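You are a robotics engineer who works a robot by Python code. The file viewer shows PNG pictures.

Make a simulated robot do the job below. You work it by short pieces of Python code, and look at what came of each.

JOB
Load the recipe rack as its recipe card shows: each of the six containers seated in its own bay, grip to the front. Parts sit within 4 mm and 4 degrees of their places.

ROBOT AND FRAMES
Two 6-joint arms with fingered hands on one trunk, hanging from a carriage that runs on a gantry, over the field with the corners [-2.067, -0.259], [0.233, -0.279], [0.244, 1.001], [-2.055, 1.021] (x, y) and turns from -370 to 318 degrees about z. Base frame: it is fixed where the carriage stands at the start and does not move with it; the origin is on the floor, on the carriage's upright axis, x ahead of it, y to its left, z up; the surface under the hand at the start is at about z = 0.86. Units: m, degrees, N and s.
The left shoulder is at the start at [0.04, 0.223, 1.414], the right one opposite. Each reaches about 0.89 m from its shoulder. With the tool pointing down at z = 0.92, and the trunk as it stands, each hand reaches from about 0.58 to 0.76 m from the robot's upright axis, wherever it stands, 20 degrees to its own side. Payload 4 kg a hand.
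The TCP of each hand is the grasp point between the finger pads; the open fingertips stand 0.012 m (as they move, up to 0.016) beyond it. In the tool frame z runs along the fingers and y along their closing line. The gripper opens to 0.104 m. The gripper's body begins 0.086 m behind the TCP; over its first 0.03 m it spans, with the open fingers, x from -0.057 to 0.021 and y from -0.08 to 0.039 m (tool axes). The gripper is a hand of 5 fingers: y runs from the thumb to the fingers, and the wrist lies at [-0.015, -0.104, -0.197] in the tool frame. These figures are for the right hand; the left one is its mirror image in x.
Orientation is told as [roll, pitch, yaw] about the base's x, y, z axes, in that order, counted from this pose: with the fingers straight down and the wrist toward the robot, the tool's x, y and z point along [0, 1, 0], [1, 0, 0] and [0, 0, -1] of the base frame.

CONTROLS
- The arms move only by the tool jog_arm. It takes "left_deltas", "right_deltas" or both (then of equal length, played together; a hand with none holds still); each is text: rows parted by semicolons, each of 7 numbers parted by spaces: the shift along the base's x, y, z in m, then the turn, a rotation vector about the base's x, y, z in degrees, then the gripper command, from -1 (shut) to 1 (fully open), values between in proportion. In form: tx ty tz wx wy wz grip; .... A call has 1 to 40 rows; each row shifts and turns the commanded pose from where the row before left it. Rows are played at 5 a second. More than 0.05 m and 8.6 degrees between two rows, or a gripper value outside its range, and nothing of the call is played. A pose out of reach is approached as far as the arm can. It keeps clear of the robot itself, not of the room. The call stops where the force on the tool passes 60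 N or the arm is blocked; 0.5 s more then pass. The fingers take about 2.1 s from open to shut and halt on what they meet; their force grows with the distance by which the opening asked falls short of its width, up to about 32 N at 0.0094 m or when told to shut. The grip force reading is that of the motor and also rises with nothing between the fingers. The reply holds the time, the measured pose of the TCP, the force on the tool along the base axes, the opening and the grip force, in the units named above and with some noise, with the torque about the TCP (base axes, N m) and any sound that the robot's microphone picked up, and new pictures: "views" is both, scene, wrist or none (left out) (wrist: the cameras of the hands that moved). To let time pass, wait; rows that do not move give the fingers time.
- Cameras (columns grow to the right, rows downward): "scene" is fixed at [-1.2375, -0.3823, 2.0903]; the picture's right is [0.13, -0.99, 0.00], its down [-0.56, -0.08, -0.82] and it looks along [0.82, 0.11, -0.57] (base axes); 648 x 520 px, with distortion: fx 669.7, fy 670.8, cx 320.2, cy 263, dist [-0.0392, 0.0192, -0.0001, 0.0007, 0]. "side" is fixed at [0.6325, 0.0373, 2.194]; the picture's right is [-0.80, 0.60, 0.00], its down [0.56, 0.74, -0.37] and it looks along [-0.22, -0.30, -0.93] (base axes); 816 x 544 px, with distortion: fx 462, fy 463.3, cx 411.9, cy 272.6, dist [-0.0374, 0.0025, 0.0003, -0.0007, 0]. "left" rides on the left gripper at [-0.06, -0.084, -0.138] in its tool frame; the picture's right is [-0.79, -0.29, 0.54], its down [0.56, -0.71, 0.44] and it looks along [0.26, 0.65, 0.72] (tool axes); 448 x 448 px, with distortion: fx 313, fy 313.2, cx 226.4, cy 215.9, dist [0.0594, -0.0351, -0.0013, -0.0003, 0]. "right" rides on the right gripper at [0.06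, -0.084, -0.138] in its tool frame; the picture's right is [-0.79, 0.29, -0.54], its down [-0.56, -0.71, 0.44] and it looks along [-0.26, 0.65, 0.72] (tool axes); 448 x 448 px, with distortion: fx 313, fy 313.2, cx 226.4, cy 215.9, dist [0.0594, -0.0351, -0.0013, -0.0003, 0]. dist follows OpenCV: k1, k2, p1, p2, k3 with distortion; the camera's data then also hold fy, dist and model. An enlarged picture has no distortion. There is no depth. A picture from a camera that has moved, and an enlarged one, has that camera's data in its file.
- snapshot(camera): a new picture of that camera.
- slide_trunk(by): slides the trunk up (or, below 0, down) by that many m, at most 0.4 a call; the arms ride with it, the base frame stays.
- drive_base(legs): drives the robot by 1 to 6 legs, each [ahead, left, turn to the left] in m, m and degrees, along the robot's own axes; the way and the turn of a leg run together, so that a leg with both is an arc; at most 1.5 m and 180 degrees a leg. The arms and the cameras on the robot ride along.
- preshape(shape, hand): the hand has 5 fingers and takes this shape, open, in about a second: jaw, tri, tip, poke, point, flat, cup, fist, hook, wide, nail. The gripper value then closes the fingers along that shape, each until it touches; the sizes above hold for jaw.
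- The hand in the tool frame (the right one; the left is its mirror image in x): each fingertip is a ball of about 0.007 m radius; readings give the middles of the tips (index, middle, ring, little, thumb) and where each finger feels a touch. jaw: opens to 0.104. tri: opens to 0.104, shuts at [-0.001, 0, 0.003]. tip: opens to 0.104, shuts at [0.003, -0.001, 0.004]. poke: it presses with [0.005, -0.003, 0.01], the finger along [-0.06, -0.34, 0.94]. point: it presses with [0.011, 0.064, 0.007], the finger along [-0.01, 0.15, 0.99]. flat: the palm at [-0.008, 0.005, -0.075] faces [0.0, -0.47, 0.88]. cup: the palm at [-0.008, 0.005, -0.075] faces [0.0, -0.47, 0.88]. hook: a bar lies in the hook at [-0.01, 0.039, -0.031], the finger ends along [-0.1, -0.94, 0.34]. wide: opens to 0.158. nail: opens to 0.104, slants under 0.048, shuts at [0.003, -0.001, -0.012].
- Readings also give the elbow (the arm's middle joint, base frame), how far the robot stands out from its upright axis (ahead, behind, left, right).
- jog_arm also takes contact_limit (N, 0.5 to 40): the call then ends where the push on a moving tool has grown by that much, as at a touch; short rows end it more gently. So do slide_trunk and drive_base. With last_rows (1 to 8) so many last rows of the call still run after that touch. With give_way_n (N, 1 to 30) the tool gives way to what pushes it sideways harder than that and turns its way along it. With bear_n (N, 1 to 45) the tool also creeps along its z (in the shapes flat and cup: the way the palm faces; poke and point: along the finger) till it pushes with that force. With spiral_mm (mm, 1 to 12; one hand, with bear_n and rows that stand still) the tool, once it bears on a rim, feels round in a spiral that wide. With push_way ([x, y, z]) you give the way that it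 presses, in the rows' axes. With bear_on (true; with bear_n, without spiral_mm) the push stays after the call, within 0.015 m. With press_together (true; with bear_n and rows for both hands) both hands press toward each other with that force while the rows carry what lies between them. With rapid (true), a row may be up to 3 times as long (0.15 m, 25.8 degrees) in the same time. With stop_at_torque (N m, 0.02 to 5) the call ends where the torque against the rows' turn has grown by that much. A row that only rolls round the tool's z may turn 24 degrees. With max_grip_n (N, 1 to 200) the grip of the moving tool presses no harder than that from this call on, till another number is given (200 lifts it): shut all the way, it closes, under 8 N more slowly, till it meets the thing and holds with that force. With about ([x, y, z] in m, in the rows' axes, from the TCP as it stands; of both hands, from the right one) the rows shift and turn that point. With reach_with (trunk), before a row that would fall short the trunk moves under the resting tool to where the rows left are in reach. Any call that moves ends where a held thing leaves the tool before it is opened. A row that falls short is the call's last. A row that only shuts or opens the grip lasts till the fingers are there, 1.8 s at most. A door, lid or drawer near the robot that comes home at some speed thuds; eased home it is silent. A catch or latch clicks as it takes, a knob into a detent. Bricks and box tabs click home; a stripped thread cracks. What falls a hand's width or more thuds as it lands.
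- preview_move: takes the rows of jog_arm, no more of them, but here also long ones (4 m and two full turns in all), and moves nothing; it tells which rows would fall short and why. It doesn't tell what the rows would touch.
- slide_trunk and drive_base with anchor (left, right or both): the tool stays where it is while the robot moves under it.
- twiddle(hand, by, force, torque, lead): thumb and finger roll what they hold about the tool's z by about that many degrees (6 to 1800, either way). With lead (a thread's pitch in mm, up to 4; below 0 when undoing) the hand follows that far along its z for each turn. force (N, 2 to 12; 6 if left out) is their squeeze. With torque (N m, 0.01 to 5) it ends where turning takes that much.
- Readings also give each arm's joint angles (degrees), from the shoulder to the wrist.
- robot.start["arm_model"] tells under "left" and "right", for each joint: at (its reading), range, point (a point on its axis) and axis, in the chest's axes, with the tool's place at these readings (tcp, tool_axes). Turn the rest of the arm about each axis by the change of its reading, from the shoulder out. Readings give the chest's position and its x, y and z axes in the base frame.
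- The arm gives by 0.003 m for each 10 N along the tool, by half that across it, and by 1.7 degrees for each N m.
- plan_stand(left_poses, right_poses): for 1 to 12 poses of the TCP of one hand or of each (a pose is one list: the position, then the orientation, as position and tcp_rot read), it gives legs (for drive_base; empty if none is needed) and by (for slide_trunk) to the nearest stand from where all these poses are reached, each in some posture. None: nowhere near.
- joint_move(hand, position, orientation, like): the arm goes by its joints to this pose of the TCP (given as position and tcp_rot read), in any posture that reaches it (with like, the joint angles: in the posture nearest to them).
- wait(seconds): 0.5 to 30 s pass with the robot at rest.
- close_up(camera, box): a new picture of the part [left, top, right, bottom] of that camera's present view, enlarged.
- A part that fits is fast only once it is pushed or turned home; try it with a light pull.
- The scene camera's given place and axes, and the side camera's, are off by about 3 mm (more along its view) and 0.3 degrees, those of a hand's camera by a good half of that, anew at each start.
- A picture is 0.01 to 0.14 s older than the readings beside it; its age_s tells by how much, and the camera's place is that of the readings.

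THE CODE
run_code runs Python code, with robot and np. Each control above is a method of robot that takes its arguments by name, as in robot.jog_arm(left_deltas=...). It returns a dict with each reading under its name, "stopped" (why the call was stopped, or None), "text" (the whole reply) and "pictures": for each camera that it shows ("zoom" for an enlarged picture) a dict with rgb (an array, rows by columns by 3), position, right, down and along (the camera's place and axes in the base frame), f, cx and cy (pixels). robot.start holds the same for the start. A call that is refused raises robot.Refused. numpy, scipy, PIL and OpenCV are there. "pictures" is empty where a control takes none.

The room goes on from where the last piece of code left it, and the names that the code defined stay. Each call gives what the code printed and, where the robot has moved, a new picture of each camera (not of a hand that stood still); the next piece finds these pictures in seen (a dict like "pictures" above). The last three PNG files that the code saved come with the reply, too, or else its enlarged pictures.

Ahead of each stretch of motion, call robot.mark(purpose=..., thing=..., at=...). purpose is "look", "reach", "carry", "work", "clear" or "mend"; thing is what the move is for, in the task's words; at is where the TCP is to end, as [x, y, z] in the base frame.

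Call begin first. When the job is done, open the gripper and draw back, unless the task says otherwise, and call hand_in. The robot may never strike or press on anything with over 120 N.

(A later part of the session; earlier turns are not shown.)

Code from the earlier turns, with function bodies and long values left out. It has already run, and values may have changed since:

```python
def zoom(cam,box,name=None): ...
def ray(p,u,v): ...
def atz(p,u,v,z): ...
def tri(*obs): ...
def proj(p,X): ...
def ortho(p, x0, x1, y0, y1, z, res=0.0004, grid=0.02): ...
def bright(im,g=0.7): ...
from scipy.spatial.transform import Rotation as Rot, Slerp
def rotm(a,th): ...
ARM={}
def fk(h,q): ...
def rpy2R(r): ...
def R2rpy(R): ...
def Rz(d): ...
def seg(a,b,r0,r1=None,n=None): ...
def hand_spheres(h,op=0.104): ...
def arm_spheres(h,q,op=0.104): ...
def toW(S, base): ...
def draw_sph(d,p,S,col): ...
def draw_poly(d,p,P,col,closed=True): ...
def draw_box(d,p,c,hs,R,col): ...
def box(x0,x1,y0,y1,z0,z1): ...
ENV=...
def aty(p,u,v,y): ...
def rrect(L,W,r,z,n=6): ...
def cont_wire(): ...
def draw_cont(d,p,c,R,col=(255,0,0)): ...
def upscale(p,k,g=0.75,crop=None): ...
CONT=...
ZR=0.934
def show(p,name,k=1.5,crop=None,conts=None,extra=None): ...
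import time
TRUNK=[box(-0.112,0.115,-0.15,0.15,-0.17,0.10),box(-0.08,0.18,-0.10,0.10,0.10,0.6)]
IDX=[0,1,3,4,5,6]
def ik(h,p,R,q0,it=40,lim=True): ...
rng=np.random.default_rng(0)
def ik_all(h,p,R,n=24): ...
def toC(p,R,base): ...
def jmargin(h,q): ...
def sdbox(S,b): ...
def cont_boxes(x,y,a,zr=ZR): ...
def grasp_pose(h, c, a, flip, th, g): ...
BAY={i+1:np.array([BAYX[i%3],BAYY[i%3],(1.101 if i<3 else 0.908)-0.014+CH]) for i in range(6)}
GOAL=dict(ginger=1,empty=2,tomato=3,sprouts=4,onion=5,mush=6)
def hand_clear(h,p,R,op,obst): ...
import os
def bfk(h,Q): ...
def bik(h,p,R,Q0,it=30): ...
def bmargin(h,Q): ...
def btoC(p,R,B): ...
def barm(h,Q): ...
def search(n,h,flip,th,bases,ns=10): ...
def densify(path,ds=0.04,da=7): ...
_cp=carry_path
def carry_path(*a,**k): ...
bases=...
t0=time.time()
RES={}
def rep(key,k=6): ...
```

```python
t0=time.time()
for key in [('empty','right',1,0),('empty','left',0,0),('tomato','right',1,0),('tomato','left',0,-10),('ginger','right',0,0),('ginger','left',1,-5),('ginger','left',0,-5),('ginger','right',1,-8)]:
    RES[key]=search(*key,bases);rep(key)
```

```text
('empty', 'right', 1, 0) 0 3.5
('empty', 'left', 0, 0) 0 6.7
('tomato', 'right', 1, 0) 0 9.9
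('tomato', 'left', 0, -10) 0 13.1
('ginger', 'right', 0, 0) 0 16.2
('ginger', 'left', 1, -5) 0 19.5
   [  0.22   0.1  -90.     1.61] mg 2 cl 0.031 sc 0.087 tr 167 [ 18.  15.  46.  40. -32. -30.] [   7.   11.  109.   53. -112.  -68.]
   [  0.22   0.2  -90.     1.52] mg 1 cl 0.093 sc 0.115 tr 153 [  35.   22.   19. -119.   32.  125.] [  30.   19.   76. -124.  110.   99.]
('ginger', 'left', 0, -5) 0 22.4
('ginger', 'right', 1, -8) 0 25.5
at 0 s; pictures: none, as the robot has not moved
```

```python
def stand_search(h,poses,bases,ns=8,obst=None):
    A=ARM[h];obst=obst or ENV
    B=np.repeat(bases,ns,0);bi=np.repeat(np.arange(len(bases)),ns)
    pc,Rc,M=btoC(*poses[0],B)
    w=pc+Rc@np.array([-0.015 if h=='right' else 0.015,-0.104,-0.197]);dist=np.linalg.norm(w-A['pt'][1],axis=1)
    ok=(dist<0.68)&(dist>0.25);B,bi,pc,Rc=B[ok],bi[ok],pc[ok],Rc[ok]
    Q=A['lo']+(A['hi']-A['lo'])*rng.uniform(0.12,0.88,(len(B),7))
    if len(Q)==0: return dict(bi=bi,Qs=Q,Qe=Q,mg=bi*0.,cl=bi*0.,tr=bi*0.,sc=bi*0.)
    Q,e=bik(h,pc,Rc,Q,22);Q=(Q+180)%360-180
    ok=(e<1e-3)&(bmargin(h,Q)>0);Q,B,bi=Q[ok],B[ok],bi[ok]
    _,u=np.unique(np.c_[bi,np.round(Q/6)],axis=0,return_index=True);Q,B,bi=Q[u],B[u],bi[u]
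    Qs=Q.copy();mg=np.full(len(Q),99.);cl=np.full(len(Q),1.);tr=np.zeros(len(Q));sc=np.full(len(Q),1.)
    for pose in poses:
        if len(Q)==0:break
        Bz=B.copy()
        if len(pose)>2: Bz[:,3]+=pose[2]
        pc,Rc,M=btoC(pose[0],pose[1],Bz);Q2,e=bik(h,pc,Rc,Q,8)
        st=np.abs(Q2-Q).max(1);tr+=st;Q=Q2
        mg=np.minimum(mg,np.where((e<1e-3)&(st<45),bmargin(h,Q),-99))
        S=barm(h,Q);Sf=S[:,2:].reshape(-1,4)
        for bb in TRUNK: sc=np.minimum(sc,sdbox(Sf,bb).reshape(len(Q),-1).min(1))
        Sw=S.copy();Sw[:,:,:3]=S[:,:,:3]@M+Bz[:,None,[0,1,3]];Sf=Sw[:,:-2].reshape(-1,4)
        for bb in obst.values(): cl=np.minimum(cl,sdbox(Sf,bb).reshape(len(Q),-1).min(1))
        ok=mg>0;Q,B,bi,Qs,mg,cl,tr,sc=[v[ok] for v in(Q,B,bi,Qs,mg,cl,tr,sc)]
    return dict(bi=bi,Qs=Qs,Qe=Q,mg=mg,cl=cl,tr=tr,sc=sc)
def rep2(name,r,bases,k=4):
    ok=(r['mg']>8)&(r['cl']>0.02)&(r['sc']>0.01)
    print(name,len(set(r['bi'][ok])))
    sc=np.where(ok,r['mg'],r['mg']-100)
    for i in np.argsort(-sc)[:k]: print('  ',bases[r['bi'][i]],'mg %.0f cl %.3f sc %.3f tr %.0f'%(r['mg'][i],r['cl'][i],r['sc'][i],r['tr'][i]),np.round(r['Qs'][i][IDX]),np.round(r['Qe'][i][IDX]))
bases=np.array([[x,y,a,z] for x in(-0.35,-0.2,-0.05,0.1,0.22) for y in(-0.2,-0.1,0.0,0.1,0.2,0.3,0.4) for a in(-135,-112,-90,-68,-45,-22,0,22,45,68) for z in(1.2,1.3,1.41,1.52,1.61)])
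def gp(flip): return (0.115,-0.008) if flip else (0.105,-0.007)
t0=time.time();PK={};PL={}
for key in [('empty','right',1,0),('empty','left',0,0),('tomato','right',1,0),('tomato','right',1,20),('tomato','left',0,-10),('ginger','right',0,0),('ginger','left',1,-5),('ginger','left',0,-5),('ginger','right',1,-8),('mush','right',0,30),('mush','left',1,28),('mush','right',1,28),('mush','left',0,30)]:
    n,h,flip,th=key;x,y,a=CONT[n];b=BAY[GOAL[n]]
    PK[key]=stand_search(h,[grasp_pose(h,[x,y,ZR+dz],a,flip,th,gp(flip)) for dz in(0,0.05,0.1)],bases);rep2(str(key)+' pick',PK[key],bases,3)
    PL[key]=stand_search(h,[grasp_pose(h,b+[0,0,dz],89.5,flip,th,gp(flip)) for dz in(0,0.04)],bases);rep2(str(key)+' place',PL[key],bases,3)
print(time.time()-t0)
```

```text
.   5. -72.  63.]
('tomato', 'right', 1, 20) place 146
   [  0.22   0.4  -45.     1.61] mg 62 cl 0.171 sc 0.219 tr 6 [ -3.  52.  74. -96.  45. 101.] [ -4.  58.  80. -94.  46. 107.]
   [-0.35  0.3   0.    1.61] mg 55 cl 0.217 sc 0.156 tr 6 [ 18.  32.  72.  18. -53. -12.] [ 18.  35.  79.  20. -59. -10.]
   [-0.35  0.4   0.    1.52] mg 52 cl 0.223 sc 0.197 tr 5 [ 28.  44.  65.  33. -58. -23.] [ 29.  47.  69.  34. -63. -21.]
('tomato', 'left', 0, -10) pick 132
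   [ -0.05   0.   -68.     1.41] mg 58 cl 0.151 sc 0.200 tr 17 [ 13.  46.  60.  36. -44.  -3.] [  6.  58.  77.  42. -53.   9.]
   [ -0.05   0.   -68.     1.3 ] mg 57 cl 0.156 sc 0.236 tr 16 [  5.  59.  78.  43. -54.  10.] [  0.  75.  87.  55. -57.  18.]
   [ -0.05  -0.2  -45.     1.41] mg 51 cl 0.143 sc 0.168 tr 18 [ 29.  35.  53.  41. -50. -33.] [ 26.  42.  71.  41. -63. -22.]
('tomato', 'left', 0, -10) place 48
   [  -0.35    0.3  -112.      1.41] mg 27 cl 0.160 sc 0.260 tr 8 [-34. 108.  87.  78. -81. 117.] [-25. 106.  88.  76. -88. 113.]
   [  -0.35    0.2  -112.      1.61] mg 25 cl 0.087 sc 0.260 tr 12 [ -15.   72.   73. -139.   85.  -81.] [ -24.   83.   77. -127.   82.  -76.]
   [ -0.35   0.1  -90.     1.41] mg 25 cl 0.173 sc 0.235 tr 7 [-34. 122. 118.  74. -77. 133.] [-27. 121. 119.  77. -82. 129.]
('ginger', 'right', 0, 0) pick 50
   [ 0.1   0.2  22.    1.52] mg 38 cl 0.035 sc 0.183 tr 31 [  6.  40.  41.   5. -60. 102.] [-14.  56.  72.  23. -77. 111.]
   [0.22 0.1  0.   1.61] mg 36 cl 0.034 sc 0.090 tr 32 [ 13.  13.  40. -30. -57. 107.] [  4.  17.  72. -21. -78.  96.]
   [ 0.22  0.2  22.    1.61] mg 34 cl 0.032 sc 0.165 tr 37 [ -8.  34.  40.   1. -47. 114.] [-32.  50.  76.  17. -65. 124.]
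('ginger', 'right', 0, 0) place 13
   [-0.05  0.   22.    1.41] mg 24 cl 0.029 sc 0.235 tr 6 [-41. 122.  88. -44.  85.  16.] [-35. 122.  89. -45.  91.  17.]
   [0.1  0.2  0.   1.41] mg 21 cl 0.071 sc 0.231 tr 6 [-41. 124.  87. -56.  88.  -2.] [-35. 123.  87. -57.  94.  -2.]
   [ 0.1   0.4  22.    1.61] mg 21 cl 0.087 sc 0.260 tr 25 [ -16.   71.   23. -109.   93.  -44.] [-40.  80.  33. -84.  90. -40.]
('ginger', 'left', 1, -5) pick 94
   [  0.1    0.1  -90.     1.52] mg 53 cl 0.031 sc 0.148 tr 24 [ 16.  30.  56.  52. -44. -29.] [  8.  38.  80.  49. -54. -11.]
   [ -0.05  -0.2  -68.     1.52] mg 52 cl 0.055 sc 0.177 tr 25 [ 12.  38.  54.  75. -56. -61.] [  0.  50.  80.  78. -57. -40.]
   [ -0.05  -0.2  -68.     1.41] mg 49 cl 0.040 sc 0.218 tr 19 [ -0.  52.  82.  79. -56. -39.] [ -9.  70.  95.  90. -50. -26.]
('ginger', 'left', 1, -5) place 57
   [   0.1     0.2  -112.      1.61] mg 41 cl 0.117 sc 0.256 tr 14 [-17.  69.  93. 107. -67. -77.] [-25.  83.  97. 121. -57. -80.]
   [   0.1     0.2  -112.      1.61] mg 39 cl 0.138 sc 0.240 tr 9 [-12.  61.  69. -75.  76.  81.] [-18.  69.  75. -66.  72.  83.]
   [   0.22    0.2  -112.      1.52] mg 38 cl 0.097 sc 0.240 tr 6 [ -5.  61.  91. -83.  77. 109.] [ -5.  67.  95. -77.  76. 112.]
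('ginger', 'left', 0, -5) pick 9
   [   0.22   -0.2  -112.      1.61] mg 22 cl 0.079 sc 0.178 tr 23 [ -28.   39.   63. -125.   81.   -7.] [ -44.   55.   86. -109.   80.    7.]
   [   0.22   -0.1  -112.      1.52] mg 21 cl 0.063 sc 0.212 tr 24 [ -22.   50.   71. -117.   94.   -1.] [-40.  72.  89. -92.  84.  10.]
   [   0.22   -0.1  -112.      1.61] mg 21 cl 0.085 sc 0.178 tr 25 [  -9.   38.   48. -131.   88.  -13.] [ -24.   51.   73. -115.   94.    0.]
('ginger', 'left', 0, -5) place 119
   [ -0.35   0.   -90.     1.61] mg 46 cl 0.126 sc 0.237 tr 10 [-10.  59.  70.  24. -68.  85.] [-20.  70.  78.  34. -68.  92.]
   [ -0.35  -0.2  -68.     1.61] mg 43 cl 0.107 sc 0.213 tr 7 [ -5.  50.  82.  14. -69.  70.] [ -8.  57.  89.  20. -72.  74.]
   [ -0.35   0.1  -90.     1.61] mg 38 cl 0.104 sc 0.194 tr 10 [ 27.  43.  40.   2. -65.  67.] [ 24.  47.  50.   6. -73.  67.]
('ginger', 'right', 1, -8) pick 0
   [ 0.22 -0.2  22.    1.61] mg 48 cl -0.070 sc 0.144 tr 26 [  -6.   28.   50. -101.   64.   71.] [-16.  38.  76. -97.  66.  90.]
   [ 0.22 -0.2  22.    1.61] mg 43 cl -0.067 sc 0.133 tr 25 [ -8.  24.  76.  67. -68. -84.] [-19.  35. 101.  71. -70. -66.]
   [ 0.22 -0.2  22.    1.52] mg 43 cl -0.076 sc 0.172 tr 19 [-15.  37.  74. -98.  66.  88.] [-23.  51.  93. -89.  63. 103.]
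('ginger', 'right', 1, -8) place 146
   [-0.05  0.3   0.    1.61] mg 61 cl 0.168 sc 0.215 tr 6 [  7.  51.  75.  66. -53. -14.] [  5.  56.  81.  68. -54.  -8.]
   [  0.22   0.4  -22.     1.61] mg 53 cl 0.152 sc 0.222 tr 6 [  6.  53.  76.  81. -62. -38.] [  4.  59.  82.  85. -61. -33.]
   [  0.22   0.4  -22.     1.52] mg 53 cl 0.160 sc 0.252 tr 7 [  1.  67.  88.  90. -60. -28.] [ -1.  74.  91.  96. -58. -25.]
('mush', 'right', 0, 30) pick 152
   [ -0.05   0.4  -45.     1.3 ] mg 57 cl 0.035 sc 0.204 tr 11 [ 17.  47.  73.  41. -48.  49.] [ 18.  56.  83.  45. -58.  56.]
   [ -0.05   0.3  -45.     1.52] mg 53 cl 0.116 sc 0.151 tr 24 [  7.  30.  57.  34. -22.  42.] [ -3.  40.  81.  27. -35.  62.]
   [  0.22   0.2  -68.     1.52] mg 53 cl 0.141 sc 0.169 tr 30 [  9.  36.  55.  75. -34.  -8.] [ -3.  46.  81.  63. -36.  21.]
('mush', 'right', 0, 30) place 65
   [-0.2   0.2  45.    1.61] mg 28 cl 0.023 sc 0.203 tr 16 [ -19.   47.   30. -130.   78.    9.] [ -31.   52.   46. -121.   82.   16.]
   [-0.2  0.4 68.   1.2] mg 25 cl 0.100 sc 0.234 tr 4 [144. 122.  67.  95.  83. -85.] [141. 121.  68.  96.  87. -88.]
   [  0.1    0.3  -45.     1.61] mg 24 cl 0.044 sc 0.053 tr 26 [ 34.   1.  27. 135.  77. -18.] [ 24.   2.  53. 136.  89. -29.]
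('mush', 'left', 1, 28) pick 85
   [  -0.35    0.3  -135.      1.52] mg 47 cl 0.037 sc 0.160 tr 28 [  4.  33.  49. -15. -40.  43.] [ -7.  44.  77.  -1. -59.  41.]
   [  -0.35    0.3  -135.      1.41] mg 44 cl 0.037 sc 0.200 tr 23 [ -8.  46.  79.   0. -60.  41.] [-22.  68.  96.  17. -68.  55.]
   [  -0.35    0.2  -135.      1.61] mg 42 cl 0.056 sc 0.135 tr 34 [ -4.  25.  44. -36. -33.  64.] [-18.  34.  78. -16. -53.  53.]
('mush', 'left', 1, 28) place 242
   [  -0.05    0.3  -112.      1.52] mg 58 cl 0.064 sc 0.179 tr 8 [ -2.  39.  60. -84.  49.  52.] [ -6.  44.  68. -84.  49.  60.]
   [   0.22    0.4  -135.      1.52] mg 57 cl 0.035 sc 0.170 tr 11 [  2.  36.  59. -99.  35.  78.] [  -0.   41.   68. -103.   37.   89.]
   [   0.1     0.4  -135.      1.61] mg 56 cl 0.080 sc 0.173 tr 15 [   0.   37.   58.   87.  -34. -108.] [ -7.  41.  71.  81. -32. -93.]
('mush', 'right', 1, 28) pick 73
   [ -0.35  -0.1  -22.     1.61] mg 40 cl 0.020 sc 0.110 tr 27 [  -2.   17.   52. -106.   63.   21.] [ -10.   24.   79. -107.   69.   41.]
   [ -0.2    0.   -22.     1.61] mg 39 cl 0.040 sc 0.155 tr 28 [-12.  31.  46. -85.  68.   3.] [-27.  43.  74. -77.  64.  21.]
   [ -0.05  -0.1  -45.     1.61] mg 39 cl 0.042 sc 0.137 tr 25 [ -17.   26.   60. -104.   75.    2.] [-27.  36.  85. -96.  76.  18.]
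('mush', 'right', 1, 28) place 227
   [  0.22   0.4  -45.     1.52] mg 58 cl 0.072 sc 0.178 tr 11 [ -1.  39.  60. -93.  33.  76.] [ -4.  44.  69. -97.  35.  87.]
   [-0.2   0.4   0.    1.52] mg 56 cl 0.118 sc 0.185 tr 9 [ -4.  41.  65.  19. -25.  -7.] [-10.  46.  74.  19. -30.  -0.]
   [  0.22   0.4  -45.     1.41] mg 56 cl 0.051 sc 0.225 tr 7 [ -8.  54.  80. -99.  36. 103.] [-10.  61.  86. -98.  35. 110.]
('mush', 'left', 0, 30) pick 0
   [  -0.2    0.  -135.     1.2] mg 16 cl -0.001 sc 0.218 tr 18 [-48. 131. 107. -46.  77.  60.] [-30. 126. 110. -46.  93.  65.]
   [  -0.2   -0.1 -135.     1.2] mg 13 cl -0.016 sc 0.191 tr 21 [-47. 134. 125. -48.  63.  73.] [-26. 127. 129. -45.  82.  78.]
   [  -0.2    0.1 -135.     1.2] mg 12 cl 0.009 sc 0.213 tr 15 [-54. 134.  86. -41.  85.  45.] [-39. 132.  88. -44.  99.  48.]
('mush', 'left', 0, 30) place 180
   [  -0.35    0.4  -112.      1.41] mg 52 cl 0.102 sc 0.194 tr 8 [ 10.  44.  58.  -1. -57. 119.] [  7.  48.  66.   4. -63. 119.]
   [ -0.35   0.1  -90.     1.52] mg 49 cl 0.106 sc 0.141 tr 9 [-14.  27.  83. -21. -49. 123.] [-17.  31.  92. -17. -56. 122.]
   [ -0.35   0.2  -90.     1.52] mg 44 cl 0.099 sc 0.122 tr 10 [  5.  21.  66. -23. -47. 115.] [  3.  24.  75. -19. -55. 112.]
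27.789366483688354
at 0 s; pictures: none, as the robot has not moved
```

```python
bases=np.array([[x,y,a,z] for x in(-0.5,-0.35,-0.2,-0.05,0.1,0.22) for y in(-0.2,-0.1,0.0,0.1,0.2,0.3,0.4,0.5) for a in np.arange(-165,61,15) for z in(1.3,1.41,1.52,1.61)])
def both(key,k=5):
    n,h,flip,th=key;x,y,a=CONT[n];b=BAY[GOAL[n]]
    r1=stand_search(h,[grasp_pose(h,[x,y,ZR+dz],a,flip,th,gp(flip)) for dz in(0,0.06)],bases,6)
    o1=(r1['mg']>5)&(r1['cl']>0.015)&(r1['sc']>0.01)
    keys1=set(r1['bi'][o1]//4)
    sub=np.array([i for i in range(len(bases)) if i//4 in keys1],int)
    if len(sub)==0: print(key,'no pick');return
    r2=stand_search(h,[grasp_pose(h,b+[0,0,dz],89.5,flip,th,gp(flip)) for dz in(0,0.035)],bases[sub],8);r2['bi']=sub[r2['bi']]
    o2=(r2['mg']>5)&(r2['cl']>0.015)&(r2['sc']>0.01)
    out=[]
    for i in np.where(o1)[0]:
        for j in np.where(o2&(r2['bi']//4==r1['bi'][i]//4))[0]:
            dq=np.abs(r1['Qs'][i]-r2['Qs'][j]).max()
            out.append((min(r1['mg'][i],r2['mg'][j])-0.1*dq-20*abs(bases[r1['bi'][i],3]-bases[r2['bi'][j],3]),i,j,dq))
    out.sort(reverse=True);print(key,len(keys1),len(out));seen_=set()
    for s,i,j,dq in out:
        kk=r1['bi'][i]//4
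        if kk in seen_:continue
        seen_.add(kk)
        print('  ',bases[r1['bi'][i]],bases[r2['bi'][j],3],'mg %.0f %.0f'%(r1['mg'][i],r2['mg'][j]),np.round(r1['Qs'][i][IDX]).astype(int),np.round(r2['Qs'][j][IDX]).astype(int))
        if len(seen_)>=k:break
for key in [('empty','right',1,0),('empty','left',0,0),('tomato','right',1,0),('tomato','right',1,20),('tomato','left',0,-10),('ginger','right',0,0),('ginger','left',1,-5),('ginger','left',0,-5),('mush','right',0,30),('mush','left',1,28),('mush','right',1,28)]:
    both(key)
```

```text
('empty', 'right', 1, 0) 6 0
('empty', 'left', 0, 0) 30 0
('tomato', 'right', 1, 0) 83 2
   [ 0.22  0.5  15.    1.41] 1.52 mg 24 8 [   9   60   39 -136   40 -148] [ 130  121   20    1 -100 -109]
('tomato', 'right', 1, 20) 65 6
   [ 0.22  0.5  15.    1.41] 1.61 mg 39 9 [ 22  42  41  -1 -56  45] [ 159  123   42  -11  -92 -135]
('tomato', 'left', 0, -10) 95 9
   [ -0.05   0.2  -90.     1.41] 1.61 mg 35 7 [ 18  52  37  39 -37   3] [  25  -15   69  -51 -104   85]
   [   0.22    0.5  -165.      1.41] 1.61 mg 6 7 [141 138  21 158  35 146] [ 34  50  20  13 -97 115]
   [   0.1     0.3  -150.      1.41] 1.61 mg 7 11 [159 127  41 -24 -48 -57] [ -20   70   86 -122  104  -37]
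   [   0.22    0.4  -165.      1.41] 1.61 mg 6 13 [161 130  49 -30 -46 -46] [ -12   70   60 -122  102  -48]
('ginger', 'right', 0, 0) 53 44
   [0.1  0.2  0.   1.41] 1.41 mg 29 22 [ 32  24  47 -17 -75  84] [-41 124  87 -56  88  -2]
   [  0.22   0.3  -15.     1.41] 1.41 mg 38 18 [ 37  21  41 -19 -66  73] [-45 129  82 -59  86 -17]
   [ 0.1  0.3 15.   1.3] 1.61 mg 20 16 [   7   72   51 -144   74 -103] [ -20   72   57 -106   99  -18]
   [0.22 0.1  0.   1.61] 1.52 mg 36 14 [ 13  13  40 -30 -57 107] [-52 119 113 -68  65  22]
   [ 0.22  0.3  60.    1.3 ] 1.41 mg 8 13 [162 120  55 -57 -52   3] [157 120  73 -91 -92  70]
('ginger', 'left', 1, -5) 78 317
   [   0.22    0.3  -120.      1.52] 1.52 mg 34 43 [ 17  42  36  62 -31 -20] [ -3  70  97 103 -72 -58]
   [   0.1     0.3  -120.      1.41] 1.61 mg 36 37 [ 12  59  38  82 -41 -27] [ -3  64  71 104 -78 -84]
   [   0.22    0.1  -105.      1.61] 1.61 mg 50 38 [ -2  27  60  44 -25 -11] [-12  47  97 -97  77 104]
   [   0.1     0.1  -105.      1.52] 1.61 mg 38 30 [ -7  46  42 -72  30 117] [-25  64  86 -73  67  84]
   [  0.1    0.   -90.     1.52] 1.61 mg 31 31 [ -5  41  55 -92  34 125] [-13  50  95 -93  84  89]
('ginger', 'left', 0, -5) 21 2
   [   0.22    0.1  -120.      1.52] 1.41 mg 10 11 [  23   46   14 -142   94  -26] [-33 136 131 -82  73 -10]
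   [   0.1     0.1  -120.      1.41] 1.61 mg 6 16 [  15   62   20 -132  103  -35] [ -35   73  115 -136   99  -33]
('mush', 'right', 0, 30) 187 70
   [  0.1    0.3  -45.     1.52] 1.61 mg 49 24 [ -2  45  51  83 -20   6] [ 34   1  27 135  77 -18]
   [  0.1    0.4  -45.     1.41] 1.52 mg 38 23 [ 18  51  40  78 -35   4] [ 40   8  35 140  83 -32]
   [  0.22   0.3  -60.     1.41] 1.61 mg 56 21 [ 10  50  58  77 -38   5] [ 24  -2  46 130  75 -32]
   [  0.22   0.1  -45.     1.61] 1.61 mg 23 16 [-23  32  34  -3  31  87] [-14  -6  91 129  89 -28]
   [ -0.05   0.4  -30.     1.41] 1.41 mg 36 12 [-13  57  63  52 -19  62] [ 47   5  28 -38 -95 160]
('mush', 'left', 1, 28) 138 258
   [  -0.05    0.3  -135.      1.41] 1.61 mg 33 32 [ 31  10  51 -36 -68  36] [-25  39  46 -34  39  16]
   [  -0.2     0.3  -120.      1.41] 1.52 mg 31 37 [ 30   8  53 -34 -60  25] [-15  51  39 -48  57  24]
   [  -0.35    0.3  -105.      1.3 ] 1.3 mg 30 36 [ 38   7  63 -24 -66   1] [  12   71   57  112  -79 -120]
   [  -0.35    0.2  -105.      1.41] 1.41 mg 27 34 [ 17   4  76 -28 -60   8] [-17  65  44 -46  71  25]
   [  -0.05    0.4  -135.      1.3 ] 1.52 mg 29 36 [ 53  16  31 -33 -64  29] [-20  51  46 -40  43  32]
('mush', 'right', 1, 28) 113 198
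   [-0.35  0.1   0.    1.52] 1.61 mg 27 27 [-23  48  47 -54  65   9] [ 20   4  36 -50 -24  31]
   [-0.5  0.2  0.   1.3] 1.3 mg 27 36 [   0   73   63  120  -77 -129] [ 48  13  52 -11 -59 -13]
   [-0.5   0.1   0.    1.41] 1.41 mg 45 26 [ -5  54  53 -68  70  33] [ 43   3  40 -27 -46   2]
   [-0.5   0.1  15.    1.52] 1.52 mg 24 31 [-13  48  26 -49  69   7] [ 31  17  33 -27 -33  20]
   [-0.5   0.   15.    1.52] 1.52 mg 21 31 [-29  47  59 -47  48  20] [ 31   8  36 -38 -40  27]
at 0 s; pictures: none, as the robot has not moved
```

```python
bases=np.array([[x,y,a,z] for x in(-0.5,-0.38,-0.26,-0.14,-0.02,0.1,0.22) for y in(-0.2,-0.1,0.0,0.1,0.2,0.3,0.4,0.5) for a in np.arange(-165,61,15) for z in(1.41,1.51,1.61)])
def gp(flip): return (0.108,-0.008) if flip else (0.104,-0.007)
CACHE={}
def sets(key):
    if key in CACHE: return CACHE[key]
    n,h,flip,th=key;x,y,a=CONT[n];b=BAY[GOAL[n]]
    r1=stand_search(h,[grasp_pose(h,[x,y,ZR+dz],a,flip,th,gp(flip)) for dz in(0,0.07)],bases,6)
    r2=stand_search(h,[grasp_pose(h,b+[0,0,dz],89.5,flip,th,gp(flip)) for dz in(0,0.05)],bases,6)
    CACHE[key]=(r1,r2);return r1,r2
def pairs(key,k=5,mgmin=14):
    r1,r2=sets(key)
    o1=np.where((r1['mg']>mgmin)&(r1['cl']>0.025)&(r1['sc']>0.03)&(np.abs(r1['Qs'][:,5])>20)&(r1['Qs'][:,1]<95))[0]
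    o2=np.where((r2['mg']>mgmin)&(r2['cl']>0.025)&(r2['sc']>0.03)&(np.abs(r2['Qs'][:,5])>20)&(r2['Qs'][:,1]<95))[0]
    print(key,len(o1),len(o2))
    if len(o1)==0 or len(o2)==0:return
    B1=bases[r1['bi'][o1]][:,None];B2=bases[r2['bi'][o2]][None];Q1=r1['Qs'][o1][:,None];Q2=r2['Qs'][o2][None]
    d=np.hypot(B1[...,0]-B2[...,0],B1[...,1]-B2[...,1])+np.abs(B1[...,2]-B2[...,2])/120
    cost=d+0.2*(d>0)+np.abs(B1[...,3]-B2[...,3])*0.7+np.abs(Q1-Q2).max(2)/400+10*(Q1[...,5]*Q2[...,5]<0)-np.minimum(np.minimum(r1['mg'][o1][:,None],r2['mg'][o2][None]),30)/100
    for f in np.argsort(cost.ravel())[:k]:
        i,j=np.unravel_index(f,cost.shape);i=o1[i];j=o2[j]
        print('  %.2f'%cost.ravel()[f],bases[r1['bi'][i]],bases[r2['bi'][j]],'mg %.0f %.0f'%(r1['mg'][i],r2['mg'][j]),np.round(r1['Qs'][i][IDX]).astype(int),np.round(r2['Qs'][j][IDX]).astype(int))
for key in [('empty','right',1,0),('empty','left',0,0),('empty','left',0,8),('tomato','right',1,10),('tomato','right',1,22),('tomato','left',0,-10),('tomato','left',1,-25),('ginger','left',1,0),('ginger','right',0,0),('mush','left',1,28),('mush','right',0,30),('mush','right',1,28)]:
    pairs(key,4)
```

```text
('empty', 'right', 1, 0) 3 245
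  0.66 [0.22 0.   0.   1.51] [-0.14  0.1   0.    1.51] mg 20 17 [ 37  15  22 -30 -58  97] [ -3  39 123  30 -78  21]
  0.67 [0.22 0.   0.   1.51] [-0.14  0.1   0.    1.61] mg 20 27 [ 37  15  22 -30 -58  97] [ -5  28 110  22 -66  11]
  0.67 [0.22 0.   0.   1.51] [-0.14  0.    0.    1.61] mg 20 24 [ 37  15  22 -30 -58  97] [ -3   6 114   4 -74   3]
  0.70 [ 0.22  0.1  30.    1.51] [-0.38 -0.1  30.    1.51] mg 36 30 [ -7  48  39  20 -53 103] [  9  40 102  20 -79  38]
('empty', 'left', 0, 0) 34 117
  0.72 [  0.22   0.1  -90.     1.41] [ -0.02   0.4  -90.     1.41] mg 34 16 [ 44  26  36  35 -49 -28] [ 71  -3  23 -38 -95  90]
  0.72 [  0.1   -0.1  -75.     1.41] [ -0.14   0.   -75.     1.61] mg 47 14 [ 31  31  56  47 -60 -37] [  0  -1 105 -36 -93  68]
  0.73 [  0.1   -0.2  -75.     1.51] [ -0.14   0.   -75.     1.61] mg 53 14 [ 16  34  55  61 -48 -47] [  0  -1 105 -36 -93  68]
  0.74 [  0.1   -0.1  -75.     1.41] [ -0.14   0.1  -75.     1.61] mg 47 18 [ 31  31  56  47 -60 -37] [ 16  -4  86 -40 -90  71]
('empty', 'left', 0, 8) 28 132
  0.68 [  0.22   0.   -90.     1.51] [ -0.02   0.1  -90.     1.61] mg 40 15 [ 27  30  42  56 -45 -35] [ -2  -7 106 -44 -93  85]
  0.69 [  0.22  -0.1  -90.     1.51] [ -0.02   0.1  -90.     1.61] mg 57 15 [ -1  39  72  60 -42 -20] [ -2  -7 106 -44 -93  85]
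  0.69 [  0.1   -0.1  -75.     1.41] [ -0.14   0.   -75.     1.61] mg 42 20 [ 38  32  44  55 -63 -43] [ -5   1 110 -33 -87  74]
  0.70 [  0.22   0.   -90.     1.41] [ -0.02   0.1  -90.     1.61] mg 52 15 [ 16  38  71  52 -56 -14] [ -2  -7 106 -44 -93  85]
('tomato', 'right', 1, 10) 81 280
  0.54 [0.22 0.4  0.   1.41] [  0.22   0.4  -45.     1.41] mg 40 37 [ 30  21  53 -14 -62  44] [  0  81 107  92 -55 -34]
  0.56 [0.22 0.4  0.   1.41] [  0.1    0.5  -30.     1.41] mg 40 45 [ 30  21  53 -14 -62  44] [ 11  74  85  88 -64 -40]
  0.58 [0.22 0.4  0.   1.41] [  0.22   0.4  -45.     1.51] mg 40 39 [ 30  21  53 -14 -62  44] [  0  63 101  78 -60 -41]
  0.58 [0.22 0.4  0.   1.41] [ -0.14   0.4  -15.     1.41] mg 40 43 [ 30  21  53 -14 -62  44] [ 11  67  98  64 -66 -10]
('tomato', 'right', 1, 22) 61 260
  0.58 [0.22 0.4  0.   1.41] [ -0.02   0.4  -30.     1.41] mg 38 32 [ 36  17  40 -28 -63  44] [ 17  49 109  46 -77 -22]
  0.58 [0.22 0.4  0.   1.41] [ -0.14   0.4  -15.     1.41] mg 38 37 [ 36  17  40 -28 -63  44] [  5  66 105  49 -63  -5]
  0.60 [0.22 0.4  0.   1.41] [  0.1    0.4  -30.     1.61] mg 38 37 [ 36  17  40 -28 -63  44] [-19  57 101  47 -36 -24]
  0.60 [0.22 0.4  0.   1.41] [ -0.14   0.5  -15.     1.41] mg 38 42 [ 36  17  40 -28 -63  44] [ 24  58  80  53 -67 -31]
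('tomato', 'left', 0, -10) 124 57
  0.51 [  0.1    0.2  -90.     1.51] [ -0.14   0.3  -90.     1.61] mg 53 15 [ -3  39  62   9 -37  40] [ 46  -3  35 -39 -92  91]
  0.52 [  0.1    0.3  -90.     1.51] [ -0.14   0.3  -90.     1.61] mg 28 15 [ 26  31  30   3 -31  27] [ 46  -3  35 -39 -92  91]
  0.52 [ -0.02   0.2  -90.     1.41] [ -0.14   0.3  -90.     1.61] mg 51 15 [  5  53  53  34 -39  20] [ 46  -3  35 -39 -92  91]
  0.55 [ -0.02   0.2  -90.     1.41] [ -0.26   0.3  -90.     1.61] mg 51 22 [  5  53  53  34 -39  20] [ 51   8  24 -33 -82  87]
('tomato', 'left', 1, -25) 4 30
  0.46 [   0.22    0.   -120.      1.61] [   0.1     0.1  -120.      1.61] mg 19 20 [ -22   38   36   65  -78 -152] [-15  44 117  84 -81 -35]
  0.52 [   0.22    0.   -120.      1.61] [   0.1     0.2  -120.      1.61] mg 19 21 [ -22   38   36   65  -78 -152] [  4  38  97  82 -94 -42]
  0.56 [   0.22    0.   -105.      1.61] [  -0.02    0.   -105.      1.61] mg 19 15 [  -4   34   35   43  -87 -153] [-22  49 122  87 -84 -45]
  0.56 [   0.22   -0.1  -105.      1.61] [  -0.02    0.   -105.      1.61] mg 21 15 [ -26   36   56   52  -83 -145] [-22  49 122  87 -84 -45]
('ginger', 'left', 1, 0) 94 62
  -0.08 [  0.1   -0.1  -75.     1.51] [  0.1   -0.1  -75.     1.51] mg 27 21 [  -4   37   67 -110   39  129] [ -8  52 114 -91  94  97]
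  -0.07 [ -0.02  -0.1  -75.     1.41] [ -0.02  -0.1  -75.     1.51] mg 38 25 [  3  50  60 -95  49 123] [-10  67  96 -78  90  77]
  -0.07 [  0.1    0.   -90.     1.61] [  0.1    0.   -90.     1.61] mg 24 37 [  8  30  26 -77  28  89] [-16  52  96 -91  78  86]
  -0.06 [   0.1     0.2  -105.      1.41] [   0.1     0.2  -105.      1.41] mg 17 28 [  7  54  46 -99  39 143] [  1  75  85 -68  84  98]
('ginger', 'right', 0, 0) 31 1
  0.39 [ 0.1   0.2  30.    1.51] [-0.02  0.3  30.    1.61] mg 19 16 [ -12   59   39 -145   54  -83] [  -8   70   25 -112   99  -33]
  0.54 [ 0.1   0.1  45.    1.61] [-0.02  0.3  30.    1.61] mg 18 16 [ -15   48   24 -146   43  -73] [  -8   70   25 -112   99  -33]
  0.57 [-0.02  0.1  45.    1.51] [-0.02  0.3  30.    1.61] mg 16 16 [  -2   58   18 -144   53  -86] [  -8   70   25 -112   99  -33]
  0.63 [-0.02  0.   45.    1.51] [-0.02  0.3  30.    1.61] mg 16 16 [ -10   57   45 -148   69  -67] [  -8   70   25 -112   99  -33]
('mush', 'left', 1, 28) 196 389
  0.15 [  -0.26    0.3  -105.      1.41] [  -0.26    0.3  -105.      1.41] mg 21 48 [ 42  -1  34 -42 -47  23] [   7   58   67  101  -67 -116]
  0.19 [ -0.38   0.2  -90.     1.41] [ -0.38   0.2  -90.     1.41] mg 15 26 [ 28  -7  58 -34 -50   0] [  32   47   43   83  -88 -134]
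  0.23 [  -0.26    0.2  -105.      1.51] [  -0.26    0.2  -105.      1.51] mg 18 40 [ 23  -3  45 -50 -43  31] [ -12   57   69  113  -55 -129]
  0.23 [  -0.38    0.2  -105.      1.41] [  -0.38    0.2  -105.      1.41] mg 32 15 [ 16   9  77 -23 -59   7] [  -9   71   52  128  -71 -140]
('mush', 'right', 0, 30) 175 33
  0.22 [  0.1    0.2  -45.     1.61] [  0.1    0.2  -45.     1.61] mg 22 16 [ -2  30  24 -23  24  98] [ 14  -6  60 130  89 -24]
  0.45 [  0.22   0.3  -60.     1.41] [  0.22   0.4  -60.     1.41] mg 56 17 [ 10  50  58  77 -38   6] [ 31  -5  55 -51 -87 137]
  0.45 [  0.1    0.3  -60.     1.41] [  0.22   0.4  -60.     1.41] mg 61 17 [ 11  38  71  49 -41  28] [ 31  -5  55 -51 -87 137]
  0.47 [  0.1    0.4  -45.     1.41] [  0.22   0.5  -45.     1.41] mg 38 23 [ 18  51  40  78 -35   5] [ 36  15  44 -34 -84 141]
('mush', 'right', 1, 28) 163 324
  0.07 [-0.5   0.1   0.    1.41] [-0.5   0.1   0.    1.41] mg 39 27 [  -7   60   77  109  -63 -123] [ 43   4  40 -27 -46   2]
  0.08 [ -0.38   0.2  -15.     1.41] [ -0.38   0.2  -15.     1.41] mg 26 22 [  19   49   54   91  -89 -139] [ 35  -1  57 -17 -49 -18]
  0.13 [-0.5   0.2   0.    1.41] [-0.5   0.2   0.    1.41] mg 25 22 [  28   53   30   91  -87 -147] [ 51  12  24 -18 -36  -5]
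  0.16 [-0.5   0.1   0.    1.51] [-0.5   0.1   0.    1.41] mg 32 27 [   9   44   50   95  -71 -140] [ 43   4  40 -27 -46   2]
at 0 s; pictures: none, as the robot has not moved
```

```python
from scipy.interpolate import CubicSpline, PchipInterpolator
GF=(0.1166,-0.006)
def cpath(keys,n=60):
    # keys: rows x,y,z,heading of the container -> smooth samples
    K=np.array(keys,float);d=np.r_[0,np.cumsum(np.sqrt((np.diff(K[:,:3],axis=0)**2).sum(1)+(np.diff(K[:,3])*0.002)**2))]
    return PchipInterpolator(d,K,axis=0)(np.linspace(0,d[-1],n))
def keys_low(n):
    x,y,a=CONT[n];b=BAY[GOAL[n]];zi=b[2]+0.036
    if n=='onion': K=[[x,y,ZR,a],[x,y,ZR+0.03,a],[x+0.06,y-0.005,zi-0.01,a+15],[0.2,-0.165,zi,55],[b[0]-0.015,-0.2,zi,86],[b[0],-0.26,zi,89.5]]
    if n=='sprouts': K=[[x,y,ZR,a],[x,y+0.003,ZR+0.03,a],[x+0.02,y+0.07,zi,a+8],[0.1,-0.15,zi,35],[0.3,-0.14,zi,72],[b[0]-0.015,-0.175,zi,87],[b[0],-0.25,zi,89.5]]
    if n=='mush': K=[[x,y,ZR,a],[x-0.003,y,ZR+0.03,a],[x-0.015,y+0.08,zi,a-10],[0.0,-0.27,zi,140],[0.1,-0.195,zi,108],[b[0]-0.015,-0.2,zi,92],[b[0],-0.26,zi,89.5]]
    return K+[[b[0],b[1],zi-0.008,89.5],[b[0],b[1],b[2],89.5]]
def poses_of(h,C,flip,th,g): return [grasp_pose(h,c[:3],c[3],flip,th,g) for c in C]
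def backoff(pose,d): return (pose[0]-pose[1][:,2]*d,pose[1])
Pon=poses_of('right',cpath(keys_low('onion'),30),1,28,GF);Psp=poses_of('right',cpath(keys_low('sprouts'),34),1,27,GF)
allp=densify([backoff(Pon[0],0.08)]+Pon+[backoff(Pon[-1],0.08),backoff(Psp[0],0.1)]+Psp+[backoff(Psp[-1],0.08)])
B1=np.array([[x,y,a,z] for x in(0.1,0.14,0.18,0.22) for y in np.arange(0.3,0.6,0.04) for a in np.arange(-60,-5,6) for z in(1.35,1.41,1.46,1.51,1.56,1.6)])
r=stand_search('right',allp,B1,6)
ok=(r['cl']>0.02)&(r['sc']>0.03)
for i in np.argsort(-(r['mg']-r['tr']/30)*ok)[:14]: print(B1[r['bi'][i]],'mg %.0f cl %.3f sc %.3f tr %.0f'%(r['mg'][i],r['cl'][i],r['sc'][i],r['tr'][i]),np.round(r['Qs'][i][IDX]),np.round(r['Qe'][i][IDX]))
print('same height')
ok&=B1[r['bi'],3]==1.41
for i in np.argsort(-(r['mg']-r['tr']/30+50)*ok)[:6]: print(B1[r['bi'][i]],'mg %.0f cl %.3f sc %.3f tr %.0f'%(r['mg'][i],r['cl'][i],r['sc'][i],r['tr'][i]),np.round(r['Qs'][i][IDX]),np.round(r['Qe'][i][IDX]))
```

```text
[  0.22   0.46 -30.     1.56] mg 27 cl 0.100 sc 0.066 tr 582 [-15.  31.  85. -11. -88.  74.] [  9.  28.  76.  32. -43. -47.]
[  0.14   0.42 -18.     1.6 ] mg 25 cl 0.106 sc 0.056 tr 572 [-20.  27.  83. -10. -90.  86.] [  2.  29.  74.  22. -34. -30.]
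[  0.18   0.46 -24.     1.56] mg 24 cl 0.103 sc 0.072 tr 571 [-18.  33.  86.  -7. -91.  80.] [  7.  31.  76.  31. -40. -40.]
[  0.18   0.46 -30.     1.56] mg 24 cl 0.098 sc 0.057 tr 579 [ -9.  26.  82. -16. -90.  71.] [ 16.  23.  70.  29. -43. -49.]
[  0.22   0.5  -36.     1.51] mg 24 cl 0.095 sc 0.073 tr 579 [ -3.  30.  83. -14. -91.  62.] [ 23.  24.  70.  34. -51. -56.]
[  0.1    0.42 -12.     1.6 ] mg 23 cl 0.108 sc 0.065 tr 565 [-21.  30.  84.  -5. -92.  91.] [  1.  32.  71.  21. -31. -23.]
[  0.18   0.42 -24.     1.6 ] mg 23 cl 0.104 sc 0.048 tr 584 [-18.  26.  83. -14. -88.  81.] [  4.  26.  75.  25. -36. -38.]
[  0.22   0.42 -24.     1.6 ] mg 24 cl 0.105 sc 0.053 tr 605 [-24.  29.  85. -10. -85.  85.] [ -3.  30.  80.  27. -34. -36.]
[  0.22   0.5  -30.     1.51] mg 23 cl 0.101 sc 0.095 tr 570 [-14.  39.  89.  -3. -92.  73.] [ 14.  33.  76.  38. -48. -48.]
[  0.14   0.46 -24.     1.56] mg 22 cl 0.100 sc 0.064 tr 571 [-11.  29.  82. -11. -93.  76.] [ 14.  27.  69.  28. -41. -43.]
[  0.22   0.42 -30.     1.56] mg 21 cl 0.107 sc 0.039 tr 546 [-19.  28.  91. -14. -91.  76.] [  4.  25.  85.  26. -44. -41.]
[  0.18   0.42 -24.     1.56] mg 21 cl 0.109 sc 0.045 tr 534 [-22.  30.  92. -10. -94.  82.] [  2.  29.  84.  24. -42. -33.]
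[  0.14   0.46 -18.     1.56] mg 22 cl 0.106 sc 0.080 tr 564 [-21.  36.  87.  -1. -93.  86.] [  5.  35.  74.  30. -37. -33.]
[  0.1    0.38 -12.     1.6 ] mg 20 cl 0.114 sc 0.042 tr 504 [-24.  25.  89.  -9. -95.  92.] [ -3.  29.  78.  13. -34. -16.]
same height
[  0.22   0.54 -42.     1.41] mg 16 cl 0.096 sc 0.067 tr 549 [ 12.  30.  85. -17. -99.  47.] [ 39.  20.  65.  31. -63. -61.]
[  0.18   0.5  -42.     1.41] mg 12 cl 0.100 sc 0.032 tr 504 [  12.   22.   89.  -24. -103.   46.] [ 37.  14.  70.  24. -65. -56.]
[  0.22   0.5  -42.     1.41] mg 11 cl 0.102 sc 0.050 tr 504 [   6.   28.   94.  -17. -104.   49.] [ 32.  19.  78.  28. -67. -55.]
[  0.18   0.54 -36.     1.41] mg 12 cl 0.099 sc 0.079 tr 536 [   8.   34.   87.  -12. -103.   53.] [ 37.  24.  66.  31. -62. -56.]
[  0.14   0.5  -36.     1.41] mg 8 cl 0.104 sc 0.041 tr 498 [   9.   26.   90.  -20. -107.   52.] [ 36.  18.  71.  24. -63. -52.]
[  0.22   0.46 -42.     1.41] mg 8 cl 0.106 sc 0.031 tr 495 [   1.   26.  101.  -19. -107.   50.] [ 26.  17.  88.  25. -70. -51.]
at 0 s; pictures: none, as the robot has not moved
```

```python
def obstacles(skip=()):
    o=dict(ENV)
    for m,v in CONT.items():
        if m in skip: continue
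        for i,b in enumerate(cont_boxes(*v[:3],zr=v[3] if len(v)>3 else ZR)):o[m+str(i)]=b
    return o
def check(states,obst,ops=(0.104,0.104),verbose=True):
    best={}
    def upd(k,v,w,i):
        if k not in best or v<best[k][0]:best[k]=(round(float(v),3),w,i)
    for i,(b,qL,qR) in enumerate(states):
        AS={}
        for h,q,op in(('left',qL,ops[0]),('right',qR,ops[1])):
            if q is None: continue
            D,p,R=arm_spheres(h,q,op);AS[h]=np.vstack([D['up'][3:],D['fo'],D['wr'],D['hand'][::3]])
            for part in('hand','arm'):
                S=D['hand'] if part=='hand' else np.vstack([D['up'],D['fo'],D['wr']])
                Sw=toW(S,b)
                for k,bb in obst.items(): upd(h+' '+part,sdbox(Sw,bb).min(),k,i)
            for bb in TRUNK: upd(h+' trunk',sdbox(np.vstack([D['up'][-2:],D['fo'],D['wr'],D['hand']]),bb).min(),'',i)
            upd(h+' jm',jmargin(h,q),'',i)
        if len(AS)==2:
            a,c=AS['left'],AS['right'];upd('arm-arm',(np.linalg.norm(a[:,None,:3]-c[None,:,:3],axis=2)-a[:,None,3]-c[None,:,3]).min(),'',i)
        for c_,hs,R in TRUNK[:1]:
            V=np.array([[i_,j,-1,0] for i_ in np.linspace(-1,1,5) for j in np.linspace(-1,1,5)])*np.r_[hs,0]+np.r_[c_,0]
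            for k,bb in obst.items(): upd('body',sdbox(toW(V,b),bb).min(),k,i)
    if verbose: print(best)
    return best
def drive_states(b0,leg,n=15):
    out=[]
    for t in np.linspace(0,1,n):
        th=np.radians(leg[2])*t
        # arc: constant body-frame velocity
        if abs(th)<1e-6: d=np.array(leg[:2])*t
        else: d=np.array([[np.sin(th),-(1-np.cos(th))],[1-np.cos(th),np.sin(th)]])@np.array(leg[:2])*t/th
        w=Rz(b0[2])[:2,:2]@d;out.append((b0[0]+w[0],b0[1]+w[1],b0[2]+leg[2]*t,b0[3]))
    return out
def leg_arc(b0,b1):
    th=np.radians(b1[2]-b0[2]);d=Rz(-b0[2])[:2,:2]@(np.array(b1[:2])-b0[:2])
    if abs(th)>1e-6: d=np.linalg.solve(np.array([[np.sin(th),-(1-np.cos(th))],[1-np.cos(th),np.sin(th)]])/th,d)
    return [float(d[0]),float(d[1]),float(b1[2]-b0[2])]
S1=np.array([0.21,0.46,-29,1.56]);bs=np.array([0,0,0,1.56])
qL0,qR0=ARM['left']['at'],ARM['right']['at']
leg=leg_arc(bs,S1);print(leg)
check([(b,qL0,qR0) for b in drive_states(bs,leg)],obstacles())
pre=backoff(Pon[0],0.06)
qR1,e=ik('right',*toC(*pre,S1),[-15,31,0,85,-11,-88,74]);print(qR1,e)
def swing(h,qa,qb,b):
    P=np.array([Rz(b[2])@fk(h,qa+(qb-qa)*t)[0]+[b[0],b[1],b[3]] for t in np.linspace(0,1,9)]);return P
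print(swing('right',qR0,qR1,S1))
check([(S1,qL0,qR0+(qR1-qR0)*t) for t in np.linspace(0,1,30)],obstacles())
for qL1 in ([10,15,0,85,-30,-70,20],[0,20,0,90,-20,-60,20],[10,15,0,85,150,70,-160]):
    qL1=np.array(qL1,float);p,R,_,_=fk('left',qL1);print(p,R2rpy(R))
    print(swing('left',qL0,qL1,S1))
    check([(S1,qL0+(qL1-qL0)*t,qR1) for t in np.linspace(0,1,30)],obstacles())
    check([(bs,qL0+(qL1-qL0)*t,qR0) for t in np.linspace(0,1,30)],obstacles())
```

```text
[0.0890840724629853, 0.5032827302121001, -29.0]
{'left hand': (0.051, 'wall', 14), 'left arm': (0.126, 'wall', 14), 'left trunk': (0.116, '', 14), 'left jm': (0.09, '', 0), 'right hand': (0.179, 'card', 0), 'right arm': (0.034, 'window', 0), 'right trunk': (0.086, '', 0), 'right jm': (7.32, '', 14), 'arm-arm': (0.286, '', 0), 'body': (0.331, 'upp', 0)}
[-15.2649  29.7419   0.      81.8804 -11.7464 -85.6049  75.8907] 9.075250579497889e-07
[[ 0.2801  0.0859  1.5712]
 [ 0.3765  0.1312  1.6322]
 [ 0.4415  0.1064  1.7243]
 [ 0.4781 -0.011   1.7774]
 [ 0.4832 -0.1788  1.729 ]
 [ 0.4476 -0.3192  1.5701]
 [ 0.3672 -0.3696  1.3481]
 [ 0.2496 -0.3119  1.1326]
 [ 0.1129 -0.166   0.981 ]]
{'left hand': (0.051, 'wall', 29), 'left arm': (0.126, 'wall', 29), 'left trunk': (0.116, '', 29), 'left jm': (0.09, '', 0), 'right hand': (-0.012, 'upp', 27), 'right arm': (0.143, 'upp', 27), 'right trunk': (0.086, '', 0), 'right jm': (7.32, '', 0), 'arm-arm': (0.11, '', 9), 'body': (0.487, 'wall', 29)}
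[ 0.494   0.5066 -0.4464] [33.3022 -3.1947 25.6367]
[[0.7291 0.1177 1.6266]
 [0.8996 0.1649 1.5925]
 [1.011  0.2548 1.5894]
 [1.0517 0.3119 1.5963]
 [1.0533 0.3109 1.5588]
 [1.0427 0.3033 1.4428]
 [1.0184 0.3598 1.2808]
 [0.967  0.4969 1.1515]
 [0.8877 0.6636 1.1136]]
{'left hand': (-0.175, 'wall', 19), 'left arm': (-0.068, 'wall', 16), 'left trunk': (0.114, '', 21), 'left jm': (0.09, '', 0), 'right hand': (0.056, 'onion1', 0), 'right arm': (0.157, 'upp', 0), 'right trunk': (0.192, '', 0), 'right jm': (29.395, '', 0), 'arm-arm': (0.356, '', 0), 'body': (0.487, 'wall', 29)}
{'left hand': (0.038, 'wall', 7), 'left arm': (0.159, 'wall', 11), 'left trunk': (0.114, '', 21), 'left jm': (0.09, '', 0), 'right hand': (0.179, 'card', 0), 'right arm': (0.034, 'window', 29), 'right trunk': (0.086, '', 0), 'right jm': (7.32, '', 29), 'arm-arm': (0.286, '', 0), 'body': (0.331, 'upp', 29)}
[ 0.4652  0.5105 -0.4852] [28.294  -3.6577 17.6802]
[[0.7291 0.1177 1.6266]
 [0.8992 0.1687 1.5768]
 [1.0126 0.2658 1.5539]
 [1.0565 0.3374 1.5474]
 [1.0568 0.3518 1.5104]
 [1.0377 0.349  1.4052]
 [1.0014 0.3963 1.2523]
 [0.9419 0.5193 1.1217]
 [0.8644 0.681  1.0748]]
{'left hand': (-0.175, 'wall', 10), 'left arm': (-0.064, 'wall', 14), 'left trunk': (0.114, '', 18), 'left jm': (0.09, '', 0), 'right hand': (0.056, 'onion1', 0), 'right arm': (0.157, 'upp', 0), 'right trunk': (0.192, '', 0), 'right jm': (29.395, '', 0), 'arm-arm': (0.356, '', 0), 'body': (0.487, 'wall', 29)}
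{'left hand': (0.041, 'wall', 7), 'left arm': (0.163, 'wall', 10), 'left trunk': (0.114, '', 18), 'left jm': (0.09, '', 0), 'right hand': (0.179, 'card', 0), 'right arm': (0.034, 'window', 29), 'right trunk': (0.086, '', 0), 'right jm': (7.32, '', 29), 'arm-arm': (0.286, '', 0), 'body': (0.331, 'upp', 29)}
[ 0.5038  0.4182 -0.5343] [33.3038 -3.2004 25.6292]
[[0.7291 0.1177 1.6266]
 [0.7938 0.1413 1.5462]
 [0.8451 0.1781 1.4583]
 [0.8811 0.2276 1.3676]
 [0.9014 0.2881 1.2794]
 [0.9067 0.357  1.1981]
 [0.8987 0.4313 1.1275]
 [0.88   0.5073 1.0697]
 [0.8534 0.5815 1.0257]]
{'left hand': (-0.114, 'wall', 17), 'left arm': (-0.013, 'wall', 16), 'left trunk': (0.114, '', 21), 'left jm': (0.09, '', 0), 'right hand': (0.056, 'onion1', 0), 'right arm': (0.157, 'upp', 0), 'right trunk': (0.192, '', 0), 'right jm': (29.395, '', 0), 'arm-arm': (0.356, '', 0), 'body': (0.487, 'wall', 29)}
{'left hand': (0.093, 'wall', 10), 'left arm': (0.194, 'wall', 12), 'left trunk': (0.114, '', 21), 'left jm': (0.09, '', 0), 'right hand': (0.179, 'card', 0), 'right arm': (0.034, 'window', 29), 'right trunk': (0.086, '', 0), 'right jm': (7.32, '', 29), 'arm-arm': (0.286, '', 0), 'body': (0.331, 'upp', 29)}
at 0 s; pictures: none, as the robot has not moved
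```

```python
S1=np.array([0.205,0.46,-31,1.56])
check([(b,qL0,qR0) for b in drive_states(bs,leg_arc(bs,S1))],obstacles())
def dev(h,qa,qb):
    P=bfk(h,qa+(qb-qa)*np.linspace(0,1,21)[:,None])[0];a,b=P[0],P[-1];u=(b-a)/np.linalg.norm(b-a)
    t=np.clip((P-a)@u,0,np.linalg.norm(b-a));return np.linalg.norm(P-a-t[:,None]*u,axis=1).max()
for pos in ([0.10,-0.15,1.02],[0.08,-0.12,1.08],[0.05,-0.1,1.12],[0.0,-0.08,1.15],[0.0,-0.15,1.15],[0.0,-0.15,1.25],[0.1,-0.05,1.15]):
  for dyaw in (0,25):
    R=Rz(dyaw)@Pon[0][1]
    q,e=ik('right',*toC(np.array(pos),R,S1),qR1)
    b=check([(S1,None,qR0+(q-qR0)*t) for t in np.linspace(0,1,20)],obstacles(),verbose=False)
    print(pos,dyaw,np.round(q),round(e,4),'dev %.2f'%dev('right',qR0,q),b['right hand'],b['right trunk'])
r=robot.preview_move(right_deltas='0 0 -0.2 0 0 0 1');print(r['text'])
```

```text
{'left hand': (0.067, 'wall', 14), 'left arm': (0.139, 'wall', 14), 'left trunk': (0.116, '', 14), 'left jm': (0.09, '', 0), 'right hand': (0.179, 'card', 0), 'right arm': (0.034, 'window', 0), 'right trunk': (0.086, '', 0), 'right jm': (7.32, '', 14), 'arm-arm': (0.286, '', 0), 'body': (0.331, 'upp', 0)}
[0.1, -0.15, 1.02] 0 [-18.  31.   0.  93. -11. -93.  74.] 0.0 dev 0.40 (0.023, 'upp', 18) (0.086, '', 0)
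[0.1, -0.15, 1.02] 25 [-30.  34.   0.  99. -16. -75.  64.] 0.0 dev 0.36 (0.034, 'upp', 18) (0.086, '', 0)
[0.08, -0.12, 1.08] 0 [ -30.   41.    0.  111.   -1. -102.   83.] 0.0 dev 0.36 (0.069, 'upp', 18) (0.085, '', 3)
[0.08, -0.12, 1.08] 25 [-44.  47.   0. 116.  -9. -83.  76.] 0.0 dev 0.32 (0.083, 'upp', 18) (0.086, '', 0)
[0.05, -0.1, 1.12] 0 [-61.  82.   0. 127.  27. -92. 125.] 0.0027 dev 0.31 (0.114, 'upp', 17) (0.077, '', 3)
[0.05, -0.1, 1.12] 25 [-66.  73.   0. 128.   2. -85. 105.] 0.0336 dev 0.29 (0.136, 'upp', 17) (0.086, '', 0)
[0.0, -0.08, 1.15] 0 [ -50.   48.    0.  130.    5. -115.   98.] 0.0832 dev 0.31 (0.14, 'upp', 17) (0.073, '', 3)
[0.0, -0.08, 1.15] 25 [-62.  54.   0. 132. -12. -93.  91.] 0.1399 dev 0.28 (0.162, 'upp', 17) (0.084, '', 4)
[0.0, -0.15, 1.15] 0 [ -40.   53.    0.  118.   12. -111.   93.] 0.0976 dev 0.35 (0.08, 'upp', 17) (0.077, '', 3)
[0.0, -0.15, 1.15] 25 [-48.  47.   0. 119.  -8. -92.  75.] 0.0977 dev 0.32 (0.098, 'upp', 17) (0.086, '', 0)
[0.0, -0.15, 1.25] 0 [ -52.   91.    0.  132.   41. -108.  125.] 0.1408 dev 0.30 (0.142, 'upp', 18) (0.063, '', 3)
[0.0, -0.15, 1.25] 25 [ -66.   87.    0.  138.   14. -108.  114.] 0.1313 dev 0.28 (0.164, 'upp', 18) (0.077, '', 4)
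[0.1, -0.05, 1.15] 0 [ -33.   38.    0.  130.   -6. -115.   81.] 0.0289 dev 0.30 (0.155, 'upp', 18) (0.07, '', 4)
[0.1, -0.05, 1.15] 25 [-48.  43.   0. 136. -13. -99.  73.] 0.0 dev 0.27 (0.175, 'upp', 18) (0.07, '', 4)
right hand would fall short: row 1 (row 1: joint 3 at its end (1 is at the shoulder); short by 0.161 m and 1.0 degrees; the last pose is in reach with the trunk moved by -0.2 m; with reach_with the robot looks for a place from which the rows are in reach)
right fingertips at the last pose, as now bent (base frame): [[0.301, -0.282, 1.222], [0.302, -0.303, 1.221], [0.302, -0.324, 1.225], [0.298, -0.348, 1.243], [0.184, -0.293, 1.223]]
at 0 s; pictures: scene, side
```

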